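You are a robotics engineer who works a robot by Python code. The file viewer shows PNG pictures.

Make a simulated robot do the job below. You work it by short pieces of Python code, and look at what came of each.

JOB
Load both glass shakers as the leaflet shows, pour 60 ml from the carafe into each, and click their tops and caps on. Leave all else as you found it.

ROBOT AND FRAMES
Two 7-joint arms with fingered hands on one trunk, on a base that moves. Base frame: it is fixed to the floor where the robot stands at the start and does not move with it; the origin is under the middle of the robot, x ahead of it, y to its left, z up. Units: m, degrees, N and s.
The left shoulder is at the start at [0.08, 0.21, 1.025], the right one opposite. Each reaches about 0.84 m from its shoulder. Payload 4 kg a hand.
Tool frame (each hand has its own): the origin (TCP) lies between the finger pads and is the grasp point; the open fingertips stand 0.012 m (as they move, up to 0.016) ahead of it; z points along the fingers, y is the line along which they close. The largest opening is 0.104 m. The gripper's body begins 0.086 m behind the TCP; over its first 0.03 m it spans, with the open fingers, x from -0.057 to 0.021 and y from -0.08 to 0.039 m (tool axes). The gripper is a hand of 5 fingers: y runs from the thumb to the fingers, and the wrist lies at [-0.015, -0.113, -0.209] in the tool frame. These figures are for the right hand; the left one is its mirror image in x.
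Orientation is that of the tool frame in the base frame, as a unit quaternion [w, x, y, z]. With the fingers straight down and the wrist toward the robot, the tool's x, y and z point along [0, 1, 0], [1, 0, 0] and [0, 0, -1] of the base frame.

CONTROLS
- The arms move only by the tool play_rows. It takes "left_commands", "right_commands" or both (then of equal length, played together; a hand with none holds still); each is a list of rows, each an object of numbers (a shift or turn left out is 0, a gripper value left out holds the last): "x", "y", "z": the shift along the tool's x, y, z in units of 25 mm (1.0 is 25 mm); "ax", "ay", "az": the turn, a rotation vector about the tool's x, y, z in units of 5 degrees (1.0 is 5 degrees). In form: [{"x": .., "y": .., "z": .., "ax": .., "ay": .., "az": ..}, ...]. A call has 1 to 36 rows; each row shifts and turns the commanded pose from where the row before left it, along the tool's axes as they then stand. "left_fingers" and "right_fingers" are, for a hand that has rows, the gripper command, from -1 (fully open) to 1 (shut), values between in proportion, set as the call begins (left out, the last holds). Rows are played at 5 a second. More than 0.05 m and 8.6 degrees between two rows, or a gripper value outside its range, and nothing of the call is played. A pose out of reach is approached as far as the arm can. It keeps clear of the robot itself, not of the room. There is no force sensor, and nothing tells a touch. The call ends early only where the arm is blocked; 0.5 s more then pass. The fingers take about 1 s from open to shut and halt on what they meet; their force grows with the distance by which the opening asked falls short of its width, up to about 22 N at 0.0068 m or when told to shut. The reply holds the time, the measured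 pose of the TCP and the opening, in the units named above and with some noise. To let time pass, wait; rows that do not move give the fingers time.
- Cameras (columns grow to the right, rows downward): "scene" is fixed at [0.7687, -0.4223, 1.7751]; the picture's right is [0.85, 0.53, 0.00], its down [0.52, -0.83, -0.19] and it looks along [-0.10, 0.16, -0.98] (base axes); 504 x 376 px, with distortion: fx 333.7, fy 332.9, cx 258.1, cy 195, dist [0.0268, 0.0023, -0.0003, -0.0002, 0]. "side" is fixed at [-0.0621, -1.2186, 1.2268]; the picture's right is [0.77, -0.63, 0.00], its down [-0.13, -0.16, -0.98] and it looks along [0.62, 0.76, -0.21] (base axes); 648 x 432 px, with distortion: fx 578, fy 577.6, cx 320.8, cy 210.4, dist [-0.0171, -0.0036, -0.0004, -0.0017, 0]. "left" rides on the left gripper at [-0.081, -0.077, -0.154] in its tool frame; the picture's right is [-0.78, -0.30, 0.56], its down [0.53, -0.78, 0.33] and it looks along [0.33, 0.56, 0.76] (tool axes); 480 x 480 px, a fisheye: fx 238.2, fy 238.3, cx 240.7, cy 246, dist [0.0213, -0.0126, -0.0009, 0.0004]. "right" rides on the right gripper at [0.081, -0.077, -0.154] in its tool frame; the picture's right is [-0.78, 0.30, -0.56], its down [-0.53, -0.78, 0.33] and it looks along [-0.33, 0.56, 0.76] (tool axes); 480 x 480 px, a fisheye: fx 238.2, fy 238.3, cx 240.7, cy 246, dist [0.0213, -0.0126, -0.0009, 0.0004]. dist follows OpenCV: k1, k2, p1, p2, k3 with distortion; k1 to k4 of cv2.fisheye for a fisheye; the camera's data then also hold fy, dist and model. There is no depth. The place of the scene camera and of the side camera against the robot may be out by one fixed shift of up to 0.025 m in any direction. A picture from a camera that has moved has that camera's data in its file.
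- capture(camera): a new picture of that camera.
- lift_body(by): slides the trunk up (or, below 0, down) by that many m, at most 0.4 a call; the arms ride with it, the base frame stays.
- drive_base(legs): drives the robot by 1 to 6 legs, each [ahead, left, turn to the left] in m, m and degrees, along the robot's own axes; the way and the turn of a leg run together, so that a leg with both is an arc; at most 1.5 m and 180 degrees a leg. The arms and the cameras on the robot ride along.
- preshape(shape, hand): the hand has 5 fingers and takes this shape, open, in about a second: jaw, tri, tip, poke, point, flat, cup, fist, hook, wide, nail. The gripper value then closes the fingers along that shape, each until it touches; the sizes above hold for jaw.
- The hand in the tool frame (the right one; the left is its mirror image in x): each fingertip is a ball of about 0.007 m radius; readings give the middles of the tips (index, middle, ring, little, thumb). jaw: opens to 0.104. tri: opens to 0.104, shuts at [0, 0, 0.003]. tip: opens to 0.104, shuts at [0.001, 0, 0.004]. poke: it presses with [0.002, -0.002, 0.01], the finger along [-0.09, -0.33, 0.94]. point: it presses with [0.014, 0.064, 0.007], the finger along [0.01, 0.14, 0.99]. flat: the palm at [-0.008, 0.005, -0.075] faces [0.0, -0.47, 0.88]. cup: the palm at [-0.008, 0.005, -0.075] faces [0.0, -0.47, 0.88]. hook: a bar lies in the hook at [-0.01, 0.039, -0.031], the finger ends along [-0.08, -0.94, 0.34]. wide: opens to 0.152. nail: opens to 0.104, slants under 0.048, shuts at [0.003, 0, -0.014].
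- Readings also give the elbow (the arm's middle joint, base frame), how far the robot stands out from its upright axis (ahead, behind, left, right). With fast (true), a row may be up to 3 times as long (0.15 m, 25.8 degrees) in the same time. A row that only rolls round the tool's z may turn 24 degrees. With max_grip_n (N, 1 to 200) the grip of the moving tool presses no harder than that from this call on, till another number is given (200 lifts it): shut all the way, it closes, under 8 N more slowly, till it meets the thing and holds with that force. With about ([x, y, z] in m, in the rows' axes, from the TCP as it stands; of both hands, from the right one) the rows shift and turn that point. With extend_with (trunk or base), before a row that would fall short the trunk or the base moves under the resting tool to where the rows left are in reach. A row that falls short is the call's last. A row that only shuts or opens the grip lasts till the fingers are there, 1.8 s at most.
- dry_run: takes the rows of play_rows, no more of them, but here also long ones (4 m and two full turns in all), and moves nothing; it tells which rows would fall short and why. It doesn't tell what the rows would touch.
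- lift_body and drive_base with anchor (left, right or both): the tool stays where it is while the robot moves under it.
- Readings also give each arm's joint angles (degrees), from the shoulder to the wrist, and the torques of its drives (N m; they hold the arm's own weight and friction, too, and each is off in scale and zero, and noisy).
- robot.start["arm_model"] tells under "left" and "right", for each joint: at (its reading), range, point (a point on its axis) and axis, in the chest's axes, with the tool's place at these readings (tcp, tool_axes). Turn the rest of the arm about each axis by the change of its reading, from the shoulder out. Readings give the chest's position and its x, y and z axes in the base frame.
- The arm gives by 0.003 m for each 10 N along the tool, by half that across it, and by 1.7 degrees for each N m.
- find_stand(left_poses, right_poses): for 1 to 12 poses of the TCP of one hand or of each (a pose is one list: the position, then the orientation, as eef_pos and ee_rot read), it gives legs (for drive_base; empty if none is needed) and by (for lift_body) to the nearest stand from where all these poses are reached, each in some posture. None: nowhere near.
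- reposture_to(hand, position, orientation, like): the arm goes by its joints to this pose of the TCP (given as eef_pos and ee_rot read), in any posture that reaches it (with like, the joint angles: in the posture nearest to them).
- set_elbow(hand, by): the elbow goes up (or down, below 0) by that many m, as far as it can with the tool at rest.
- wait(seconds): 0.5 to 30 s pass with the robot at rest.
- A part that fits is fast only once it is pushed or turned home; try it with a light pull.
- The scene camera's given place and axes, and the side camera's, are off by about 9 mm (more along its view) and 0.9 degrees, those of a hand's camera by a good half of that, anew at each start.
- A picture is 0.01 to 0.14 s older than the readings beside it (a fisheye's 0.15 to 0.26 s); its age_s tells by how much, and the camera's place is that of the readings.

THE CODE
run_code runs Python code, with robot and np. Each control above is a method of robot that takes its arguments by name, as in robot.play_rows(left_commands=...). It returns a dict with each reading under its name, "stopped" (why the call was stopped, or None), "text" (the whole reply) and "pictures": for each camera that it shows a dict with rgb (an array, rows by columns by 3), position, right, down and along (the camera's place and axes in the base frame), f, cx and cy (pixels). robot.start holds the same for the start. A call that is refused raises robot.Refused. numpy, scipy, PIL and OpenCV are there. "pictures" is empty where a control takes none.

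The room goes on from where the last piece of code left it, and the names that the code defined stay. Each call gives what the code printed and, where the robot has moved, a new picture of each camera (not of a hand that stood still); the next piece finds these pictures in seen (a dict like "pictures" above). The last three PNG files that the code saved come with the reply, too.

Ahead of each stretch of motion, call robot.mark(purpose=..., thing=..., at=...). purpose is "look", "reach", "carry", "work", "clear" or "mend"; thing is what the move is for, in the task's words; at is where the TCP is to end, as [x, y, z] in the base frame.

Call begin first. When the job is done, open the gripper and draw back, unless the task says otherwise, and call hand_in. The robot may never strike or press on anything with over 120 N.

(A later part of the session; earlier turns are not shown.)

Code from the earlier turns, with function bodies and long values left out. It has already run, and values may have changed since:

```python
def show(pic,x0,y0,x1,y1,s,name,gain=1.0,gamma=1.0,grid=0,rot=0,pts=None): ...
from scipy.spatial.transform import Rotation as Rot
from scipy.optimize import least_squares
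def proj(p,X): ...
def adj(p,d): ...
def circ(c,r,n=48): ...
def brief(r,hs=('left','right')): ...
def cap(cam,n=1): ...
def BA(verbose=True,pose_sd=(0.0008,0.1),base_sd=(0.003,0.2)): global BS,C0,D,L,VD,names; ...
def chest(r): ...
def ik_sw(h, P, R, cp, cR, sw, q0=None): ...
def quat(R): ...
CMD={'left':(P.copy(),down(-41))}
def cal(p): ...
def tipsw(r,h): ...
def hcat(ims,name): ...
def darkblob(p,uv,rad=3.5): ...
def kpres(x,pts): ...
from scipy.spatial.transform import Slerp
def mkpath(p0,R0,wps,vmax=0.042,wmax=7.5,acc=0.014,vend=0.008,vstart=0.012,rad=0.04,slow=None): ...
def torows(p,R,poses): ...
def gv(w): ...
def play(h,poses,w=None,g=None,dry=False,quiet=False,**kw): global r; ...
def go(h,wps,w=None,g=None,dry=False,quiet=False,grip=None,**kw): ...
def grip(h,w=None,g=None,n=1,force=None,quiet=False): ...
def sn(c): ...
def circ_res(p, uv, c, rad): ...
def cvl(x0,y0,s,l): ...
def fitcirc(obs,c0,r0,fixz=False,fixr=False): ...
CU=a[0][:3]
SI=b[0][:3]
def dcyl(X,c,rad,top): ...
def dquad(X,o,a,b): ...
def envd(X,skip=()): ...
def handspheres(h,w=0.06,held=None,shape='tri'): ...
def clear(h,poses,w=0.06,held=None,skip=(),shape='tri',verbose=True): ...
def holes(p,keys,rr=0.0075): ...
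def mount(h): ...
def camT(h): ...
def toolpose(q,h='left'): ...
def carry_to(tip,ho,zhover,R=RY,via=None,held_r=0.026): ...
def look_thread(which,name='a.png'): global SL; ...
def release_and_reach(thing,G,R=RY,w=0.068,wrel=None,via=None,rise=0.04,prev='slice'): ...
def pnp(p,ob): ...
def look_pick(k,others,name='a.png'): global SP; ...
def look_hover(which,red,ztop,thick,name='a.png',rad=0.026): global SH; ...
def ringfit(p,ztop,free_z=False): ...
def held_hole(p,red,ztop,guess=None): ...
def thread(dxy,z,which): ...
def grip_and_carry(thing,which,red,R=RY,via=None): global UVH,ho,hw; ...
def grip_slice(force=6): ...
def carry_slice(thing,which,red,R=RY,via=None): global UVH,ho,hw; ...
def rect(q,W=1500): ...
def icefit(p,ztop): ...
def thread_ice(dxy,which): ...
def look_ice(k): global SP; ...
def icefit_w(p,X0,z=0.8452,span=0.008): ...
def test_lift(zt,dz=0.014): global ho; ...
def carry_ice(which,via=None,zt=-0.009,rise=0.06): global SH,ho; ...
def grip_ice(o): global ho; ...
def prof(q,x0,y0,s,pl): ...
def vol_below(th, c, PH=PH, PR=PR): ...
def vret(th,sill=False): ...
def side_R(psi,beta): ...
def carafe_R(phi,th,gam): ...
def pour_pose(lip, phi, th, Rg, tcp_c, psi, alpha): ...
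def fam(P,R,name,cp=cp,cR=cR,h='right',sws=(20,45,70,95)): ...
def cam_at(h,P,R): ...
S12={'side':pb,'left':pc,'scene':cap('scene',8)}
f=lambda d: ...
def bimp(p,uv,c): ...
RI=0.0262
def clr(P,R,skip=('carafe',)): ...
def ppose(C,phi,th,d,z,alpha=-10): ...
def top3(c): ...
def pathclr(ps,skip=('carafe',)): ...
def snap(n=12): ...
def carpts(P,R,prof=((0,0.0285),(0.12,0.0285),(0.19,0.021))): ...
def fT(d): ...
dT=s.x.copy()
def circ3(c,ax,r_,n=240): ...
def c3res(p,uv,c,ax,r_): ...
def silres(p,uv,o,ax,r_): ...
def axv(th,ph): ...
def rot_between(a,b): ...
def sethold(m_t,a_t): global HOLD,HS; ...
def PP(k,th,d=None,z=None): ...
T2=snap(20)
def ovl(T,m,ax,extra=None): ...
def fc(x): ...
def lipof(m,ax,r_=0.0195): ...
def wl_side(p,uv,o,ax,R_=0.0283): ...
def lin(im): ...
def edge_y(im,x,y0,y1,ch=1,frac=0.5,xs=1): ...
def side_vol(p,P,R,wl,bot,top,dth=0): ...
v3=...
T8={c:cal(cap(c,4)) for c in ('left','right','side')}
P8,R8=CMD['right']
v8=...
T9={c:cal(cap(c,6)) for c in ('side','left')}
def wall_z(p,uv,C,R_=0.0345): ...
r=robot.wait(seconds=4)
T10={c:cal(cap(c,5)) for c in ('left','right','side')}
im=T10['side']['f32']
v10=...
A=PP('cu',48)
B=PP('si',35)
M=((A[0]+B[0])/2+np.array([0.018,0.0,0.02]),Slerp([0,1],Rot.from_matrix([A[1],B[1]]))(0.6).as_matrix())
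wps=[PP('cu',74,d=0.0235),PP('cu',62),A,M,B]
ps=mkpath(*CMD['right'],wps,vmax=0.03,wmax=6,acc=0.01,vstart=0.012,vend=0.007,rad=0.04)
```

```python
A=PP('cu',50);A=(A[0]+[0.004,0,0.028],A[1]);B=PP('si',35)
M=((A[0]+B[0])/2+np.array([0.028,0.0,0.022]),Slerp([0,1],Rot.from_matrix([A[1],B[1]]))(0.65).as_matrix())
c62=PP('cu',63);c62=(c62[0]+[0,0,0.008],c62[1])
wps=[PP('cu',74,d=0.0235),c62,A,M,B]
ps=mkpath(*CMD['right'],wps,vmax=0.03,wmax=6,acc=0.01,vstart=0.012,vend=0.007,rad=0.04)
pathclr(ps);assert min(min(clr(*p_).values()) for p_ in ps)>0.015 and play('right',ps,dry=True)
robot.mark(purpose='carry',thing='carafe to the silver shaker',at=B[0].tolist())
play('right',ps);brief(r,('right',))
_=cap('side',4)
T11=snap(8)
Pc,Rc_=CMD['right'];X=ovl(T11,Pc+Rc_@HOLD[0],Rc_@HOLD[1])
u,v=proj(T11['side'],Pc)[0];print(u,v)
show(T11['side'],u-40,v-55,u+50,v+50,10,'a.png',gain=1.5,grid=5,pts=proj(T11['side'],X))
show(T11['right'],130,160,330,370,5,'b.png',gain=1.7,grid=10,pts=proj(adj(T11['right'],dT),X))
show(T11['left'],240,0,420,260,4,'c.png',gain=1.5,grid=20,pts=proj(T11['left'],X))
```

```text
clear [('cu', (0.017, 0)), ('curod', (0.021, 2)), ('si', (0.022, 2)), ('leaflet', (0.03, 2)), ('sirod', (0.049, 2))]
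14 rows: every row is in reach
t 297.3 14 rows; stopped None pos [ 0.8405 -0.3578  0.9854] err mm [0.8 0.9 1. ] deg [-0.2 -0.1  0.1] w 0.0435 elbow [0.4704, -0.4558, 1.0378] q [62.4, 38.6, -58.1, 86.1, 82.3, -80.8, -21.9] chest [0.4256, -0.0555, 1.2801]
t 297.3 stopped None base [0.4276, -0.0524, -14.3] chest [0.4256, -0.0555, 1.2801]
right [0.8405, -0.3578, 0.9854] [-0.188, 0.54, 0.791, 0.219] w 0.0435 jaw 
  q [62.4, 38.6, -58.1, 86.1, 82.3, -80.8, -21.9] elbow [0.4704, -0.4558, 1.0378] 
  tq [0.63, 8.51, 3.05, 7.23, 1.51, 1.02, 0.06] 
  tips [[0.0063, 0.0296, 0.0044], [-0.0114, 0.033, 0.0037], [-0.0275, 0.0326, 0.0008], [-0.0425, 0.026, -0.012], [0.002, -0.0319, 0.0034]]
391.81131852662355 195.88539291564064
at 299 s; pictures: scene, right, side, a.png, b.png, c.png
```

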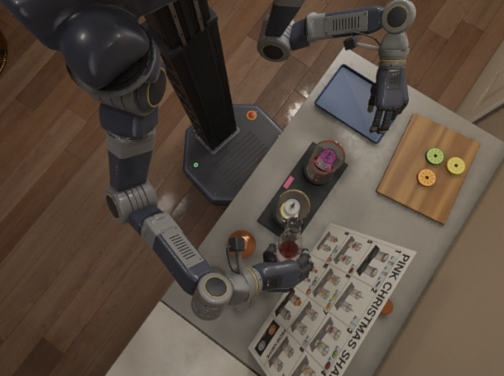

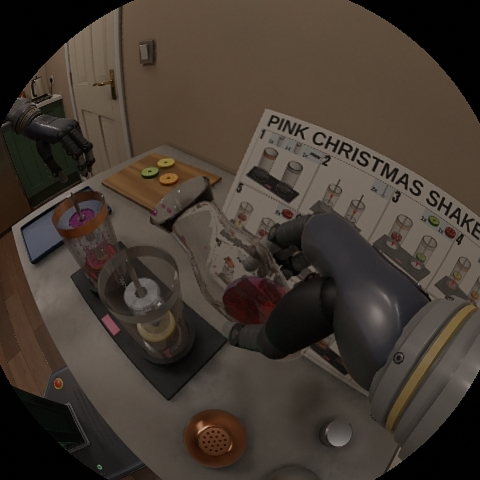

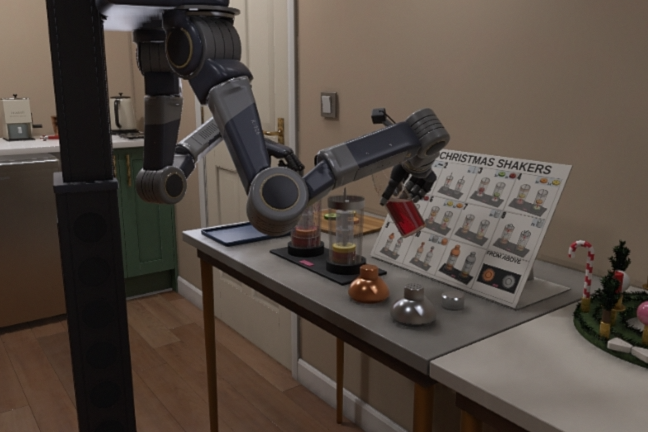

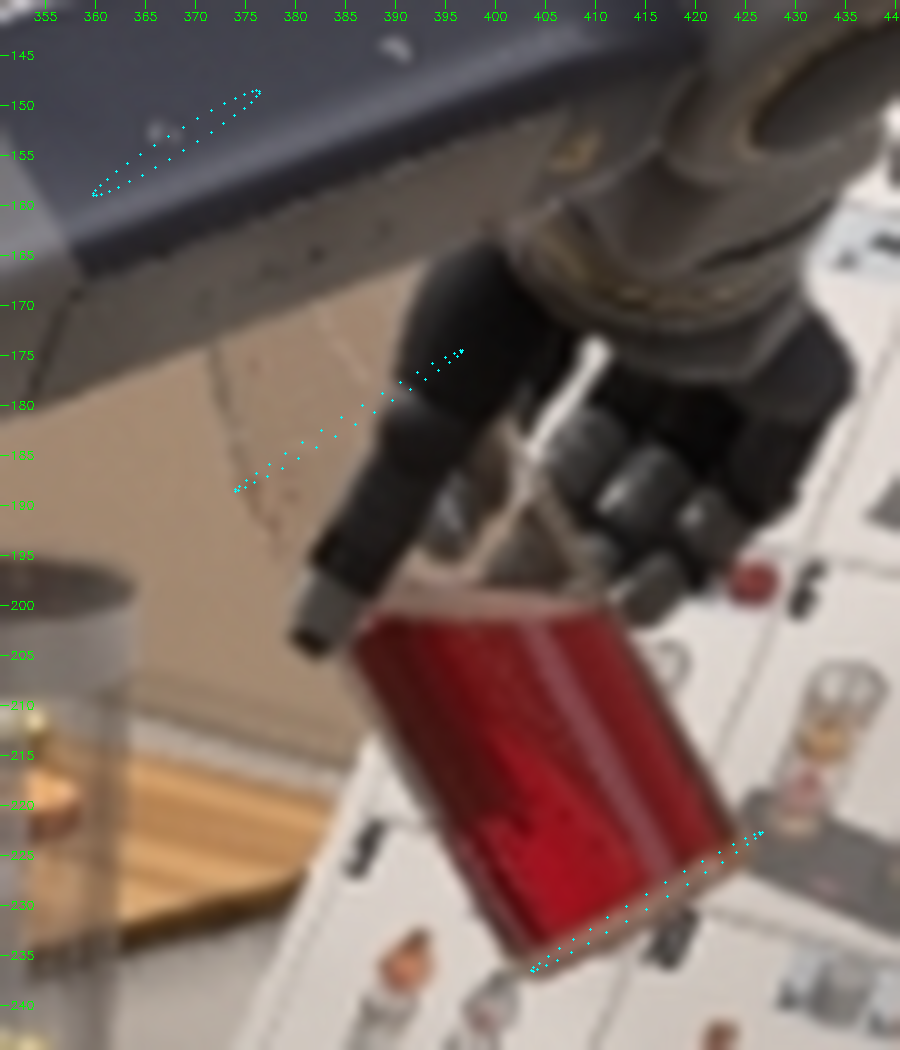

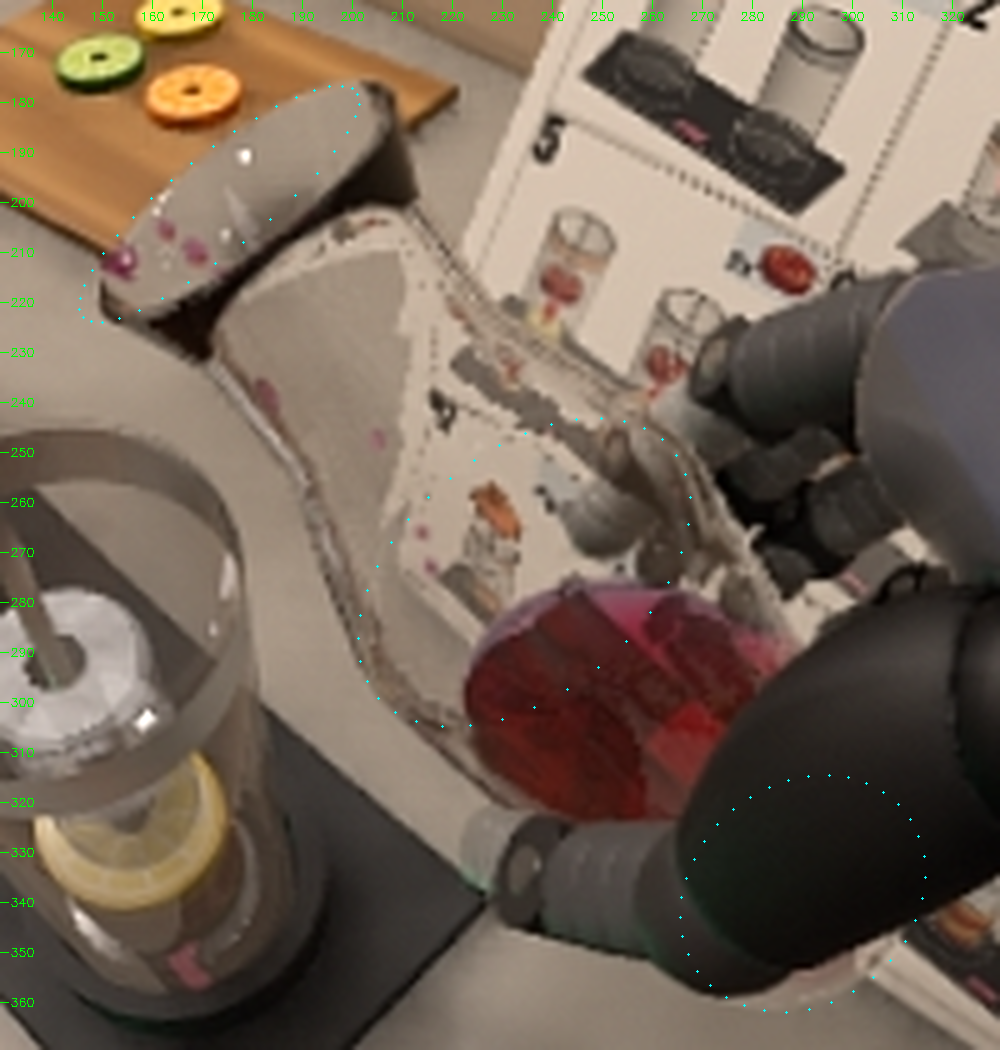

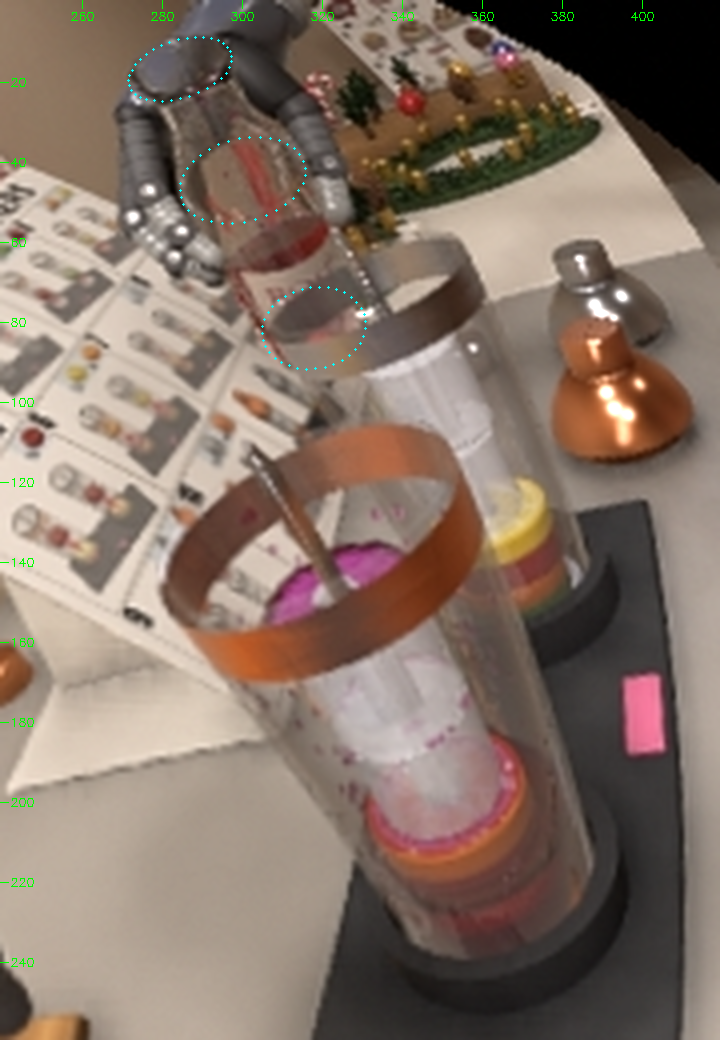

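```python
show(T11['side'],378,188,432,244,18,'a.png',gain=1.6,grid=5)
show(T11['right'],140,165,225,245,12,'b.png',gain=1.6,grid=10)
hcat([show(T11['left'],262,0,332,95,9,None,gain=1.6,grid=10),show(T11['scene'],272,208,315,272,13,None,gain=1.5,grid=10)],'c.png')
im=T11['side']['f32'];print(np.arange(195,208))
for x in (392,396,400,408): print(x,np.round(im[195:208,x,1]).astype(int),np.round(im[195:208,x,0]).astype(int))
print(np.arange(222,240))
for x in (408,411,414,419): print(x,np.round(im[222:240,x,1]).astype(int))
im=S12['side']['f32'];print(np.arange(242,250),np.arange(290,300))
for x in (426,428,430): print(x,np.round(im[242:250,x,1]).astype(int),np.round(im[290:300,x,1]).astype(int))
```

```text
[195 196 197 198 199 200 201 202 203 204 205 206 207]
392 [83 92 84 65 66 66 48 22 12 12 12 12 11] [ 93 106  99  81  82  84  72  54  51  52  50  48  45]
396 [40 67 85 79 74 70 59 33 18 17 13 10  9] [ 49  80 101  96  92  90  87  74  71  74  72  66  64]
400 [68 54 42 41 72 75 64 34 20 17 20 21 20] [77 63 51 54 92 98 94 75 71 73 76 78 77]
408 [59 53 48 64 60 65 46 24 19 19 19 22 29] [67 61 56 72 73 88 82 72 73 74 73 73 77]
[222 223 224 225 226 227 228 229 230 231 232 233 234 235 236 237 238 239]
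408 [ 16  14  14  14  12  12  12  12  12  14  27  54  69  64  87 132 136 135]
411 [ 22  22  18  17  16  15  14  13  18  41  68  70  62  90 130 134 132 130]
414 [ 43  36  32  28  23  20  20  37  61  73  68  82 108 114 120 129 130 132]
419 [ 21  19  18  20  36  62  70  66  64  46  51  54  69  92 118 132 132 131]
[242 243 244 245 246 247 248 249] [290 291 292 293 294 295 296 297 298 299]
426 [50 48 49 45 20 10  8  8] [16 16 15 23 46 61 69 79 81 83]
428 [50 49 50 50 27 15 13 12] [12 15 18 25 43 51 64 85 69 70]
430 [52 52 52 48 29 16 13 11] [29 28 29 37 52 57 66 87 71 68]
at 299 s; pictures: a.png, b.png, c.png
```

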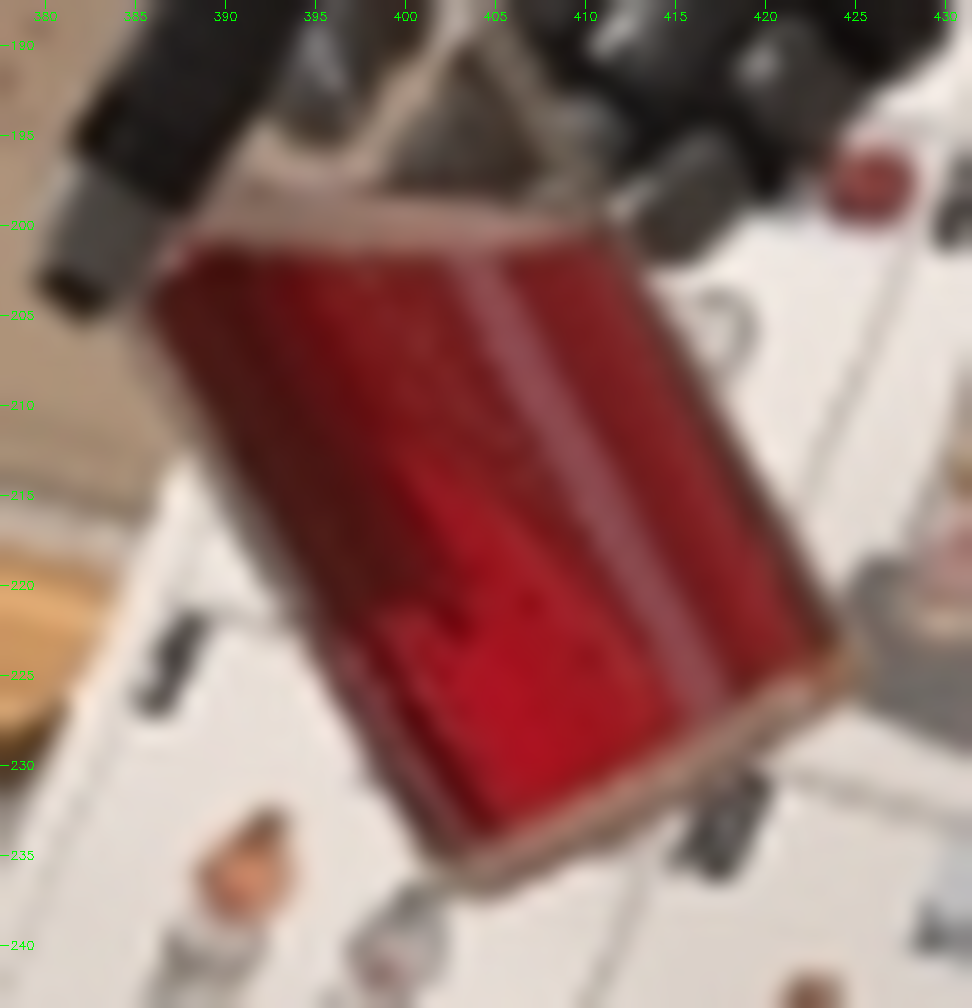

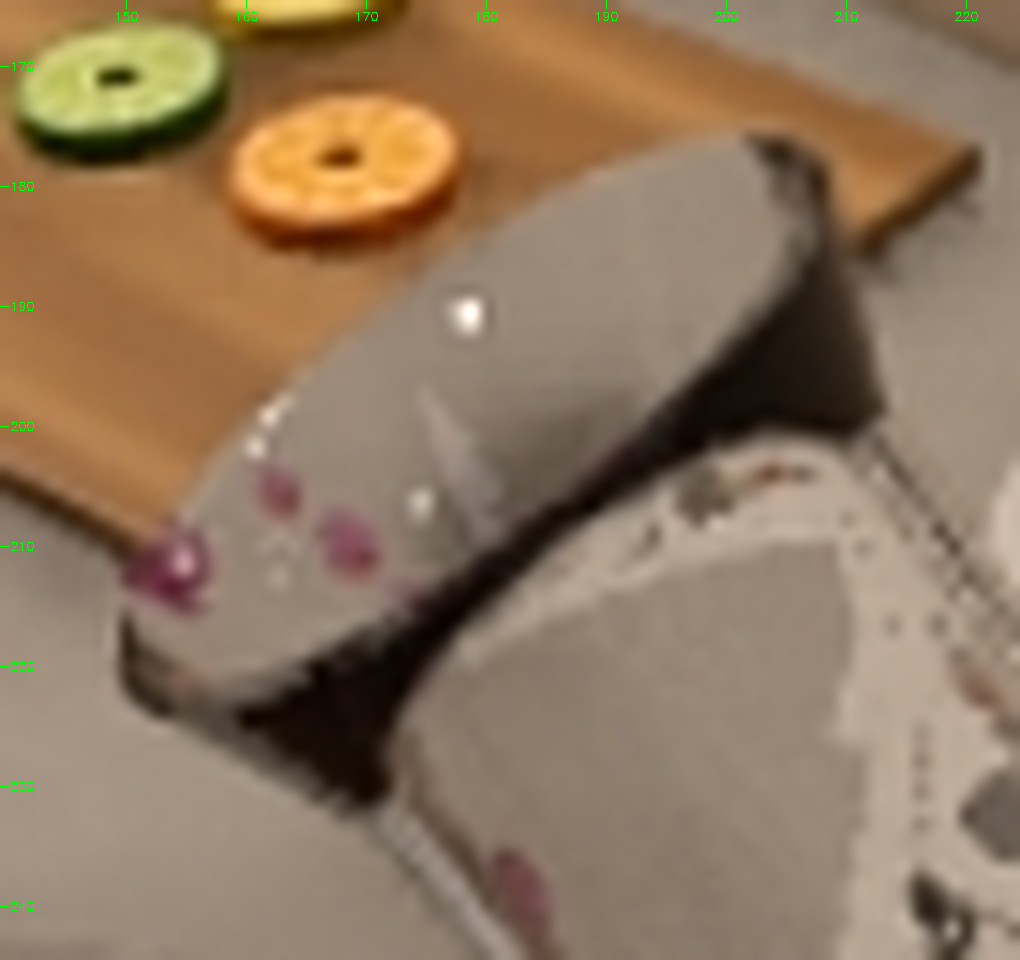

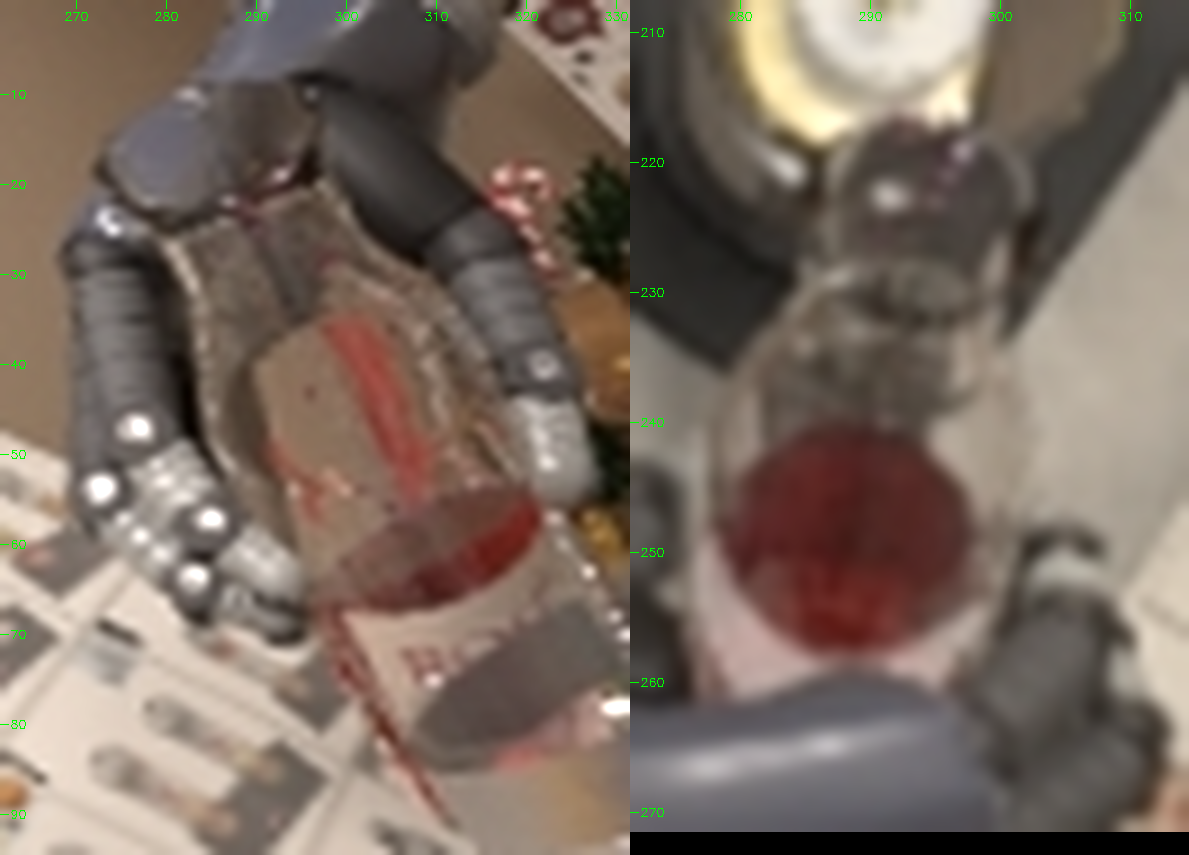

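```python
mR=cvl(140,165,12,[(120,650),(135,560),(200,475),(330,345),(500,222),(650,150),(770,133),(828,185),(150,710)])
mL=cvl(262,0,9,[(97,170),(125,115),(200,82),(300,75),(325,130),(300,185),(170,226)])
sS=cvl(378,188,18,[(665,300),(760,475),(850,645),(160,390),(290,615),(420,860)])
bS=cvl(378,188,18,[(520,893),(600,856),(800,735)])
mC=cvl(272,208,13,[(828-630,200),(1033-630,195)])
p11=adj(T11['right'],dT)
def fc(x):
    m=x[:3];ax=axv(x[3],x[4]);o=m-0.19*ax
    return np.r_[c3res(T11['left'],mL,m,ax,0.0208)/0.6,c3res(p11,mR,m,ax,0.0208)/0.7,silres(T11['side'],sS,o,ax,x[5])/0.3,c3res(T11['side'],bS,o,ax,0.0275)/0.5,c3res(T11['scene'],mC,m,ax,0.0208)/0.5]
s=least_squares(fc,np.r_[Pc+Rc_@HOLD[0],33,115,0.0283],x_scale=[.001]*3+[1,1,.001],loss='soft_l1');print(np.round(s.x,4),np.round(s.fun,1));xc3=s.x.copy()
m=xc3[:3];ax=axv(*xc3[3:5]);o=m-0.19*ax;print('pred',Pc+Rc_@HOLD[0])
W=wl_side(T11['side'],[(392,201.3),(396,201.55),(400,201.55),(408,201.0)],o,ax,0.027);F=wl_side(T11['side'],[(408,232.5),(411,231.0),(414,229.3),(419,226.25)],o,ax,0.027)
hl=(W[:,2]-o[2])/ax[2];hf=(F-o)@ax;print(hl,hf,hl.mean()-hf.mean())
ps_=cal(S12['side']);o0=np.array([0.8342,-0.4689,0.802]);ez=np.array([0,0,1.])
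W0=wl_side(ps_,[(426,245.7),(428,245.9),(430,245.9)],o0,ez,0.027);F0=wl_side(ps_,[(426,293.8),(428,293.75),(430,293.6)],o0,ez,0.027)
print(W0[:,2]-0.802,F0[:,2]-0.802,(W0-F0)[:,2].mean())
dH=(W0-F0)[:,2].mean()-(hl.mean()-hf.mean());print('drop',dH,'ml',[round(np.pi*r_**2*dH*1e6,1) for r_ in (0.0255,0.026,0.0265)])
```

```text
[  0.817   -0.3128   1.0735  31.7179 119.7891   0.0283] [ 1.7 -0.8 -0.9 -2.8 -1.6 -4.3 -3.   0.2 -1.4 -0.4 -0.  -0.1 -0.4 -0.6 -0.2  0.2  0.8  0.2 -0.8 -0.3 -0.6  0.8 -2.7 -2.6 -2.   4.1  2. ]
pred [ 0.8164 -0.3084  1.0715]
[0.0775 0.0774 0.0775 0.0771] [0.0046 0.0046 0.0047 0.0048] 0.07267278116103779
[0.1049 0.1048 0.105 ] [0.0048 0.0051 0.0054] 0.0998241064501834
drop 0.027151325289145614 ml [np.float64(55.5), np.float64(57.7), np.float64(59.9)]
at 299 s; pictures: none, as the robot has not moved
```

```python
Pc,Rc_=CMD['right']
m0_,a0_=HOLD[0].copy(),HOLD[1].copy();piv=m0_-a0_*(m0_[0]/a0_[0]);print('old',m0_,a0_,piv,np.linalg.norm(m0_-piv))
def fc(x):
    m=x[:3];ax=axv(x[3],x[4]);o=m-0.19*ax;pv=Pc+Rc_@piv
    return np.r_[c3res(T11['left'],mL,m,ax,0.0208)/1.5,c3res(p11,mR,m,ax,0.0208)/0.7,silres(T11['side'],sS,o,ax,x[5])/0.3,c3res(T11['side'],bS,o,ax,0.0275)/0.7,c3res(T11['scene'],mC,m,ax,0.0208)/0.8,np.cross(m-pv,ax)/0.001]
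s=least_squares(fc,xc3,x_scale=[.001]*3+[1,1,.001],loss='soft_l1');print(np.round(s.x,4),np.round(s.fun,1));xc3=s.x.copy()
m=xc3[:3];ax=axv(*xc3[3:5]);sethold(Rc_.T@(m-Pc),Rc_.T@ax);print('new',HOLD[0],HOLD[1],np.linalg.norm(HOLD[0]-piv),np.degrees(np.arccos(HOLD[1]@a0_)))
o=m-0.19*ax
W=wl_side(T11['side'],[(392,201.3),(396,201.55),(400,201.55),(408,201.0)],o,ax,0.027);F=wl_side(T11['side'],[(408,232.5),(411,231.0),(414,229.3),(419,226.25)],o,ax,0.027)
col1=((W[:,2]-o[2])/ax[2]).mean()-((F-o)@ax).mean();print(col1,np.pi*RI**2*(0.0998-col1)*1e6)
wps=[PP('si',50),PP('si',65,d=0.024),PP('si',76,d=0.024)]
ps=mkpath(*CMD['right'],wps,vmax=0.03,wmax=5.5,acc=0.009,vstart=0.008,vend=0.007,rad=0.04)
pathclr(ps);pathclr([PP('si',t,d=0.0245) for t in (80,84,88,90)])
assert play('right',ps+[PP('si',t,d=0.0245) for t in (80,84,88,91)],dry=True)
robot.mark(purpose='work',thing='pour 60 ml from the carafe into the silver shaker',at=PP('si',87)[0].tolist())
play('right',ps);brief(r,('right',))
_=cap('side',2);T12=snap(6)
Pc,Rc_=CMD['right'];X=ovl(T12,Pc+Rc_@HOLD[0],Rc_@HOLD[1],circ(SI,0.0413))
show(T12['side'],320,160,450,270,9,'a.png',gain=1.5,grid=10,pts=proj(T12['side'],X))
show(T12['right'],40,130,300,350,4.6,'b.png',gain=1.7,grid=10,pts=proj(adj(T12['right'],dT),X))
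hcat([show(T12['left'],275,15,375,115,8,None,gain=1.6,grid=10,pts=proj(T12['left'],X)),show(T12['scene'],265,185,320,295,7.3,None,gain=1.5,grid=10,pts=proj(T12['scene'],X))],'c.png')
```

```text
old [ 0.0934  0.0067 -0.0433] [ 0.9233  0.0556 -0.38  ] [ 0.      0.001  -0.0049] 0.10117068014337688
[  0.8166  -0.3131   1.0742  31.9999 117.5335   0.0282] [ 0.7 -0.   0.1 -0.8 -0.8 -2.  -1.4  0.8 -0.9 -0.2 -0.1 -0.3 -0.5 -0.2  0.1 -0.3  0.8  0.1 -0.8 -0.2 -0.6  0.7 -2.2 -2.3 -1.8  2.8  0.9  0.4 -0.3  0.3]
new [ 0.0912  0.0057 -0.0482] [ 0.9012  0.0414 -0.4314] 0.10106531333262445 3.309445367215965
0.07287331626254433 58.06779364077544
clear [('si', (0.017, 10)), ('sirod', (0.023, 9)), ('leaflet', (0.06, 5)), ('Ct', (0.081, 0)), ('table', (0.096, 1))]
clear [('si', (0.016, 0)), ('sirod', (0.024, 3)), ('leaflet', (0.073, 0)), ('Ct', (0.117, 0)), ('cu', (0.137, 2))]
15 rows: every row is in reach
t 301.7 11 rows; stopped None pos [ 0.8478 -0.3789  0.9777] err mm [-0.3 -0.7 -0.5] deg [ 0.1 -0.  -0.1] w 0.0435 elbow [0.4366, -0.4235, 1.016] q [72.1, 29.6, -72.9, 110.7, 42.2, -68.9, -28.2] chest [0.4253, -0.0551, 1.2803]
t 301.7 stopped None base [0.4276, -0.0524, -14.3] chest [0.4253, -0.0551, 1.2803]
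right [0.8478, -0.3789, 0.9777] [0.133, 0.541, 0.83, 0.019] w 0.0435 jaw 
  q [72.1, 29.6, -72.9, 110.7, 42.2, -68.9, -28.2] elbow [0.4366, -0.4235, 1.016] 
  tq [-0.28, 6.39, 2.71, 7.42, 0.4, 2.13, 0.06] 
  tips [[0.0063, 0.0296, 0.0044], [-0.0114, 0.033, 0.0037], [-0.0275, 0.0326, 0.0008], [-0.0425, 0.026, -0.012], [0.002, -0.0319, 0.0034]]
at 302 s; pictures: scene, right, side, a.png, b.png, c.png
```

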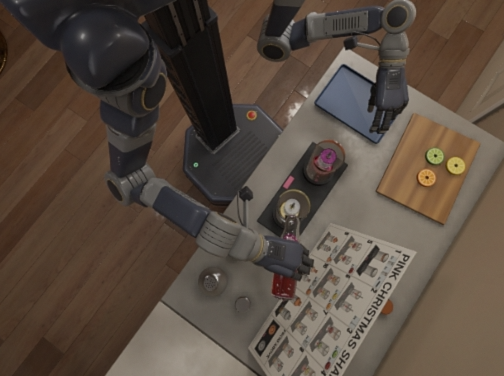

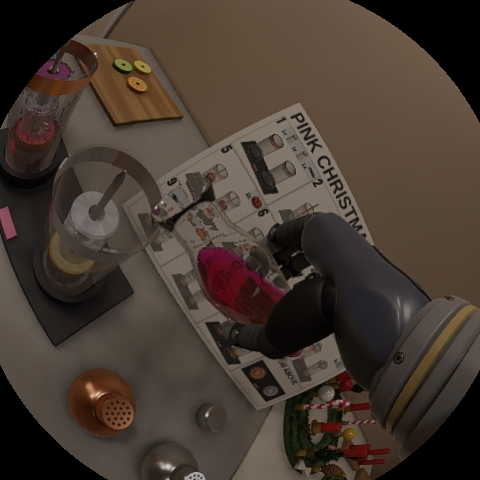

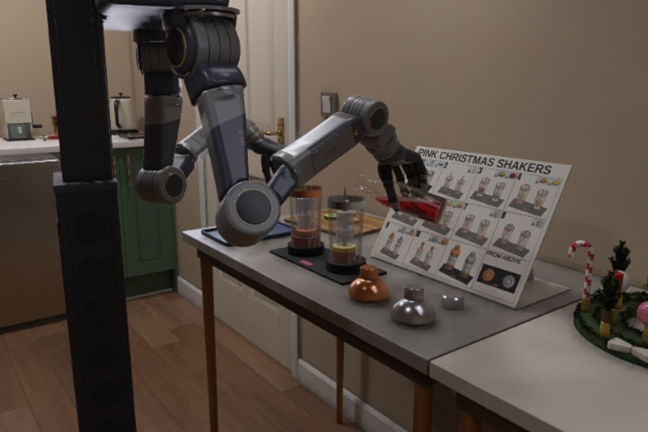

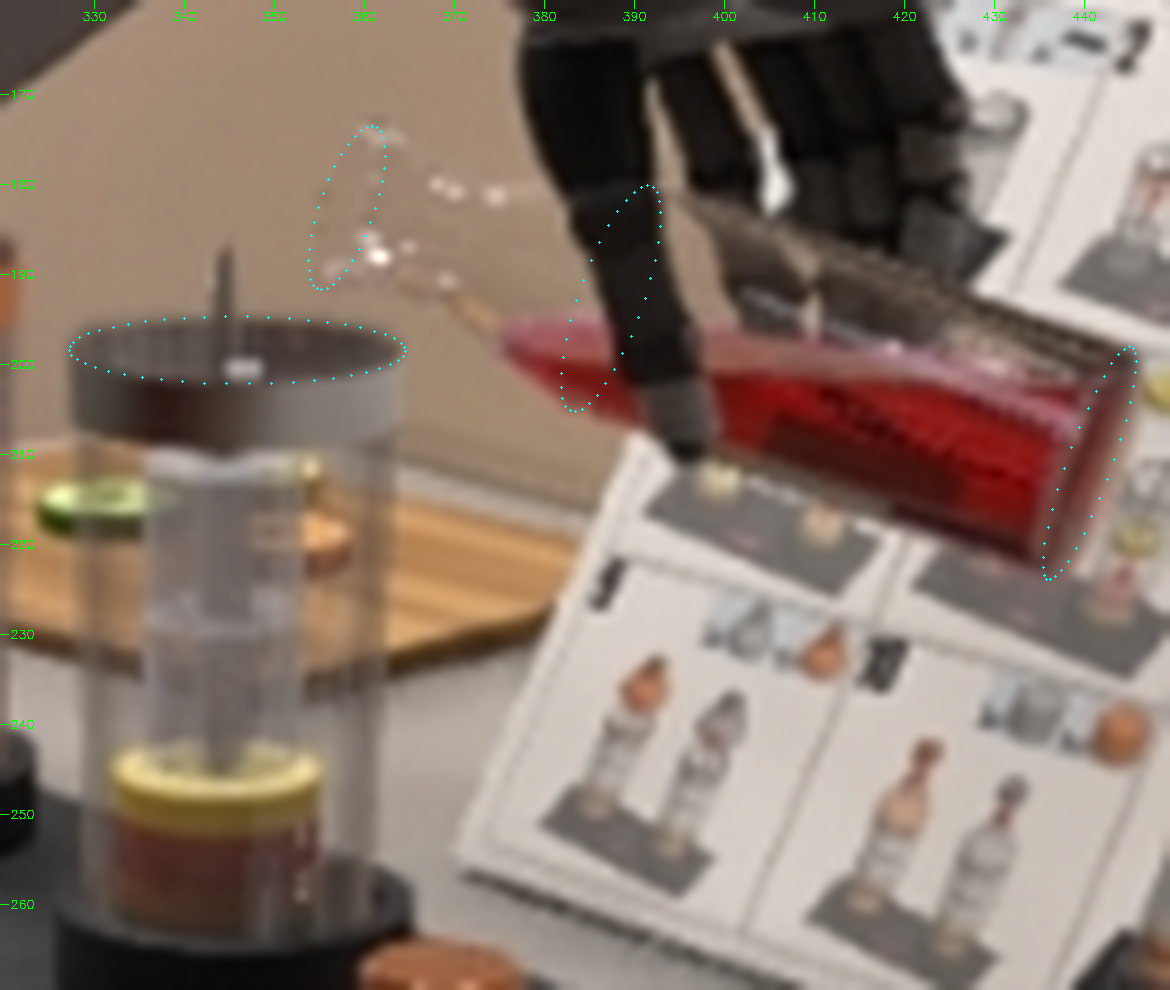

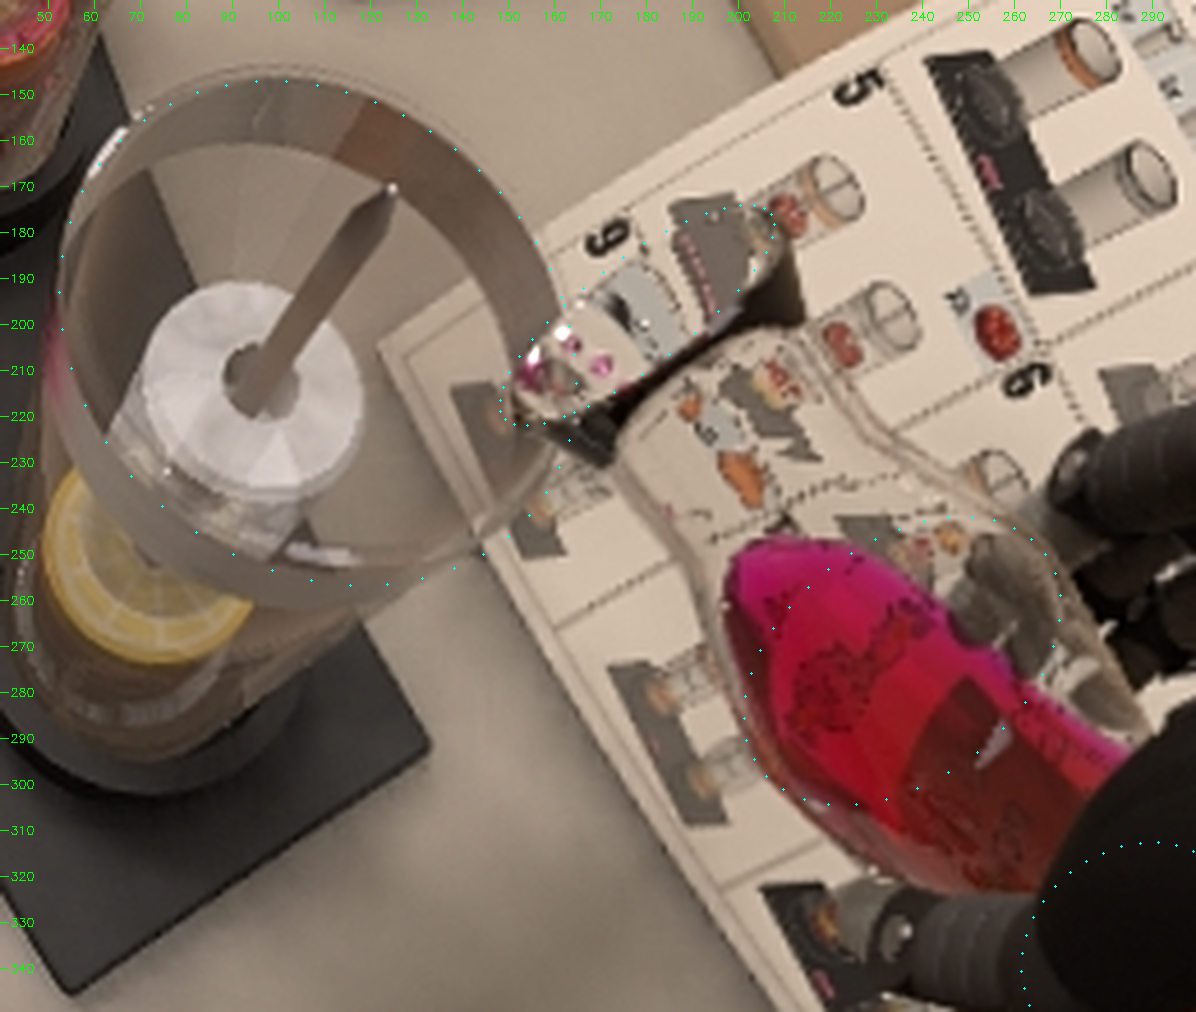

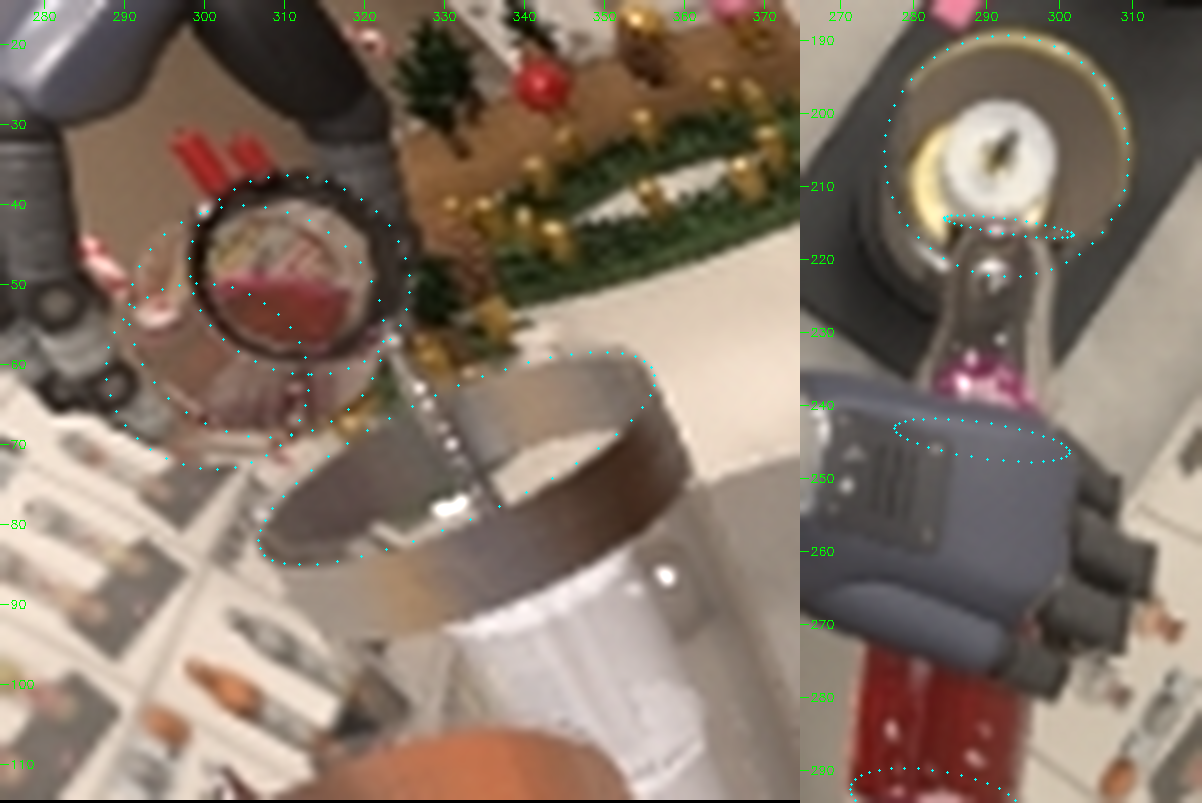

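```python
ps=[PP('si',t,d=0.024) for t in (77.5,79.5,81.5,83,84.3,85.3,86.0)]
play('right',ps)
r=robot.wait(seconds=5);print(r['clock'])
T13={c:cal(cap(c,4)) for c in ('right','left','side')}
Pc,Rc_=CMD['right'];X=ovl(T13,Pc+Rc_@HOLD[0],Rc_@HOLD[1])
show(T13['side'],320,160,455,272,9,'a.png',gain=1.6,grid=10,pts=proj(T13['side'],X))
show(T13['right'],10,100,270,330,4.6,'b.png',gain=1.7,grid=10)
im=T13['side']['f32']
for x in (380,384,428,433,438): print(x,np.round(im[178:216,x,1]).astype(int))
```

```text
t 304.0 7 rows; stopped None pos [ 0.8488 -0.3772  0.9969] err mm [0.6 1.1 1.4] deg [ 0.1 -0.2 -0.1] w 0.0434 elbow [0.4353, -0.4115, 1.0074] q [73.0, 27.5, -76.6, 116.6, 31.3, -68.0, -28.3] chest [0.4254, -0.055, 1.2803]
309.4
380 [40 58 82 91 90 89 90 90 88 87 83 70 63 60 60 34 17 19 29 48 78 92 93 93 92 92 92 92 91 92 93 92 90 86 87 88 81 80]
384 [12 12 10 10 16 26 48 61 79 86 86 78 64 59 59 52 23 16 16 23 24 36 69 91 93 93 93 93 93 92 92 92 92 90 86 87 89 83]
428 [116  87  44  35  43  56  84  84  82  87 101 100  84  80  78  68  63  64  62  47  18  12  13  12  16  23  23  22  40  85 135 138 135 135 135 135 133 130]
433 [149 149  84  34  36  38  39  76  84  83  88 102 100  89  80  70  72  66  66  64  28   9  11  12  16  22  19  22  24  45  85 108  92  86  77  89  88  81]
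438 [129 134 125  64  28  44  40  28  58  83  80  75  87  79  59  42  35  30  32  44  40  36  35  37  39  41  38  39  39  41  51  76  90 108 122 132 132 133]
at 316 s; pictures: scene, right, side, a.png, b.png
```

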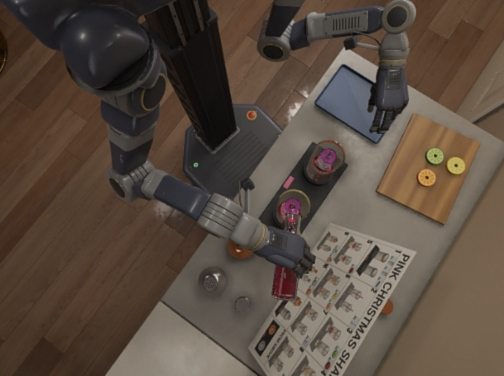

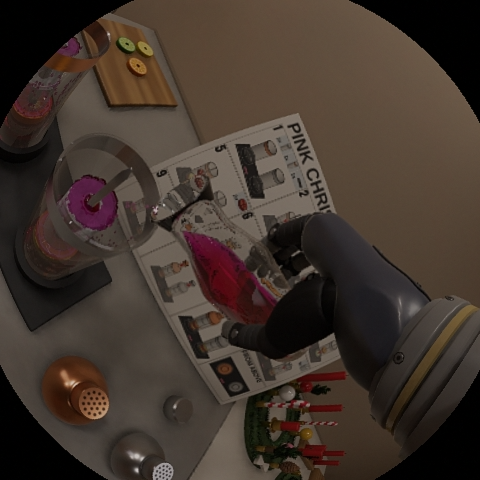

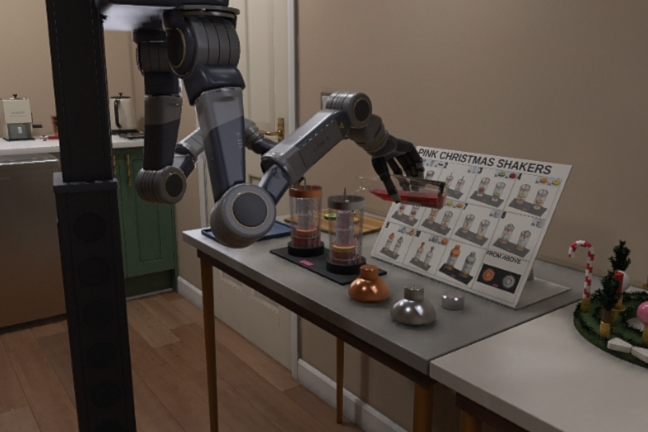

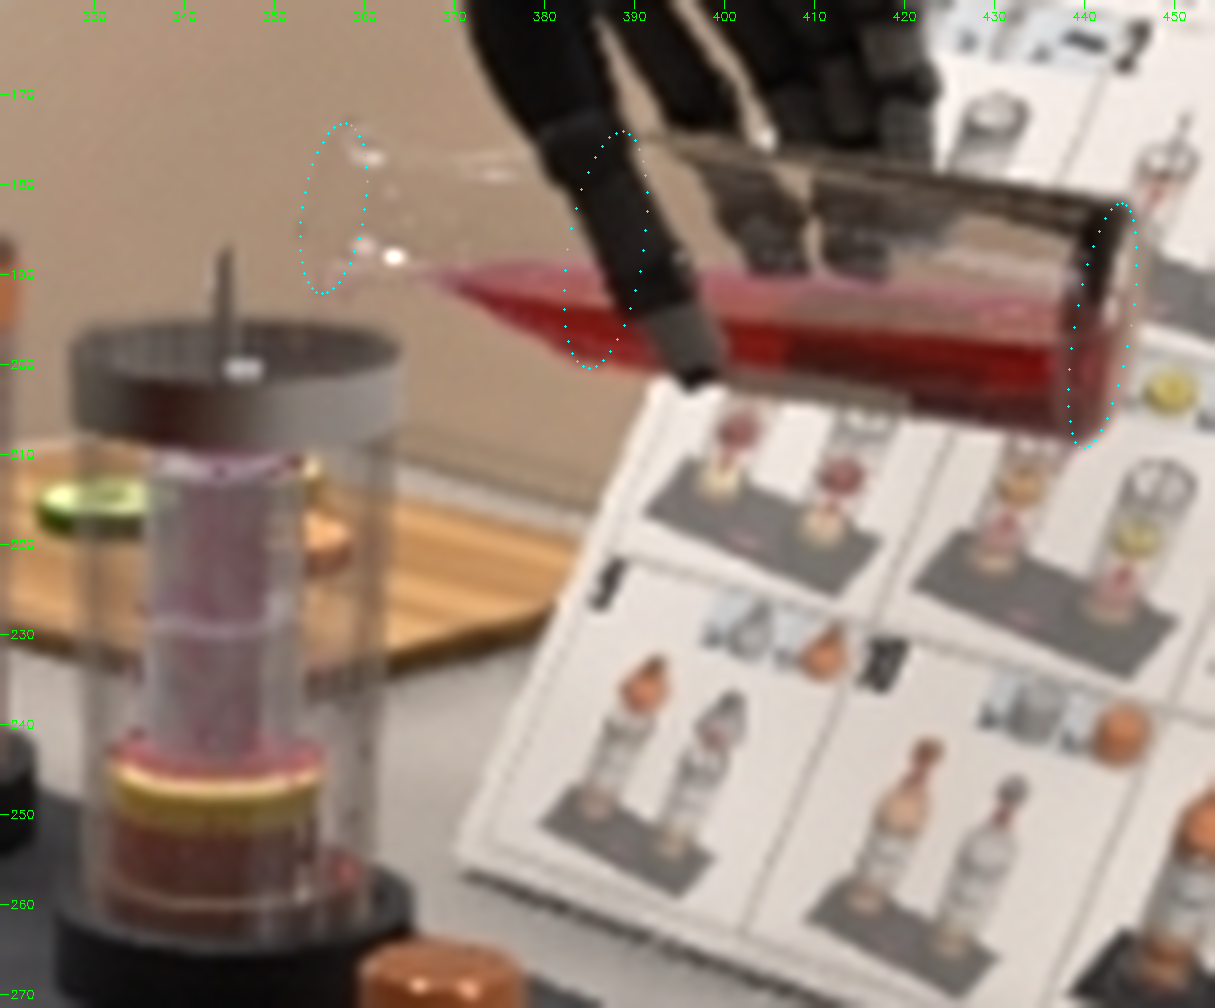

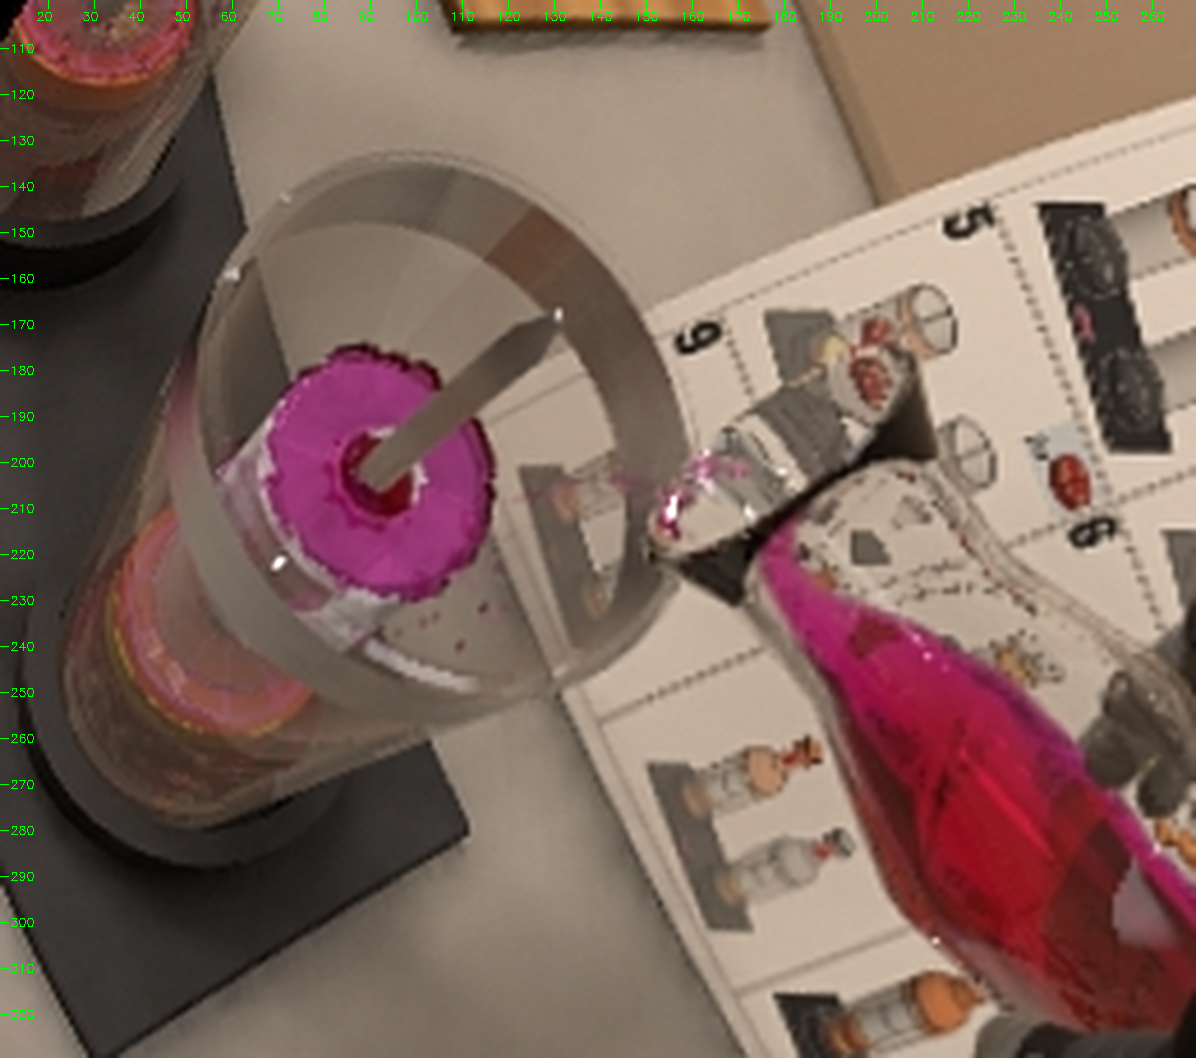

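```python
def level(p,C,x0,y0,y1,w=3):
    col=p['f32'][y0:y1,x0-w:x0+w+1,1].mean(1);return np.round(col).astype(int)
for i in range(3):
    p=cal(cap('side',3));print(level(p,SI,341,248,266,2),'bore',p['f32'][215:226,341:348].mean((0,1)).round())
T14={'side':cal(cap('side',4))};im=T14['side']['f32']
for x in (380,384,426,428,433): print(x,np.round(im[178:216,x,1]).astype(int))
print(np.arange(248,266));print(level(T14['side'],SI,341,248,266,2),level(T14['side'],CU,303,230,248,2))
show(T14['side'],285,195,370,275,12,'a.png',gain=2,grid=5)
```

```text
[85 53 49 47 39 30 29 29 29 28 36 45 29 25 25 26 36 30] bore [70. 54. 56.]
[85 53 48 47 39 30 28 28 28 29 38 38 27 25 25 26 35 30] bore [70. 54. 56.]
[86 53 48 47 40 31 29 28 28 29 38 35 26 25 25 26 36 30] bore [71. 54. 56.]
380 [41 58 82 90 90 89 88 90 90 88 85 77 64 60 59 43 21 19 28 46 77 92 93 92 92 92 92 92 93 92 92 92 91 86 87 88 82 80]
384 [12 12 11 10 15 26 48 62 81 93 90 84 64 59 59 58 29 16 16 23 23 36 72 91 92 92 92 92 93 93 93 92 91 90 86 87 89 83]
426 [ 98  65  37  39  42  56  72  81  82  94 103  93  85  83  77  70  63  62  61  51  22  13  12  14  20  23  19  20  49 100 126 130 133 134 134 134 134 133]
428 [116  87  44  34  41  56  86  85  84  88 102 101  86  82  77  67  66  72  63  60  24  12  13  12  16  23  24  22  41  86 136 137 135 134 134 135 133 129]
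433 [150 149  84  33  34  36  40  78  85  84  90 104 102  92  85  76  72  66  66  64  38  13  10  12  16  22  19  21  25  45  85 108  92  86  77  90  89  81]
[248 249 250 251 252 253 254 255 256 257 258 259 260 261 262 263 264 265]
[86 53 48 47 39 30 29 28 28 29 38 36 26 25 25 27 36 30] [94 73 40 35 35 30 28 35 37 24 22 23 23 23 23 22 23 26]
at 325 s; pictures: a.png
```

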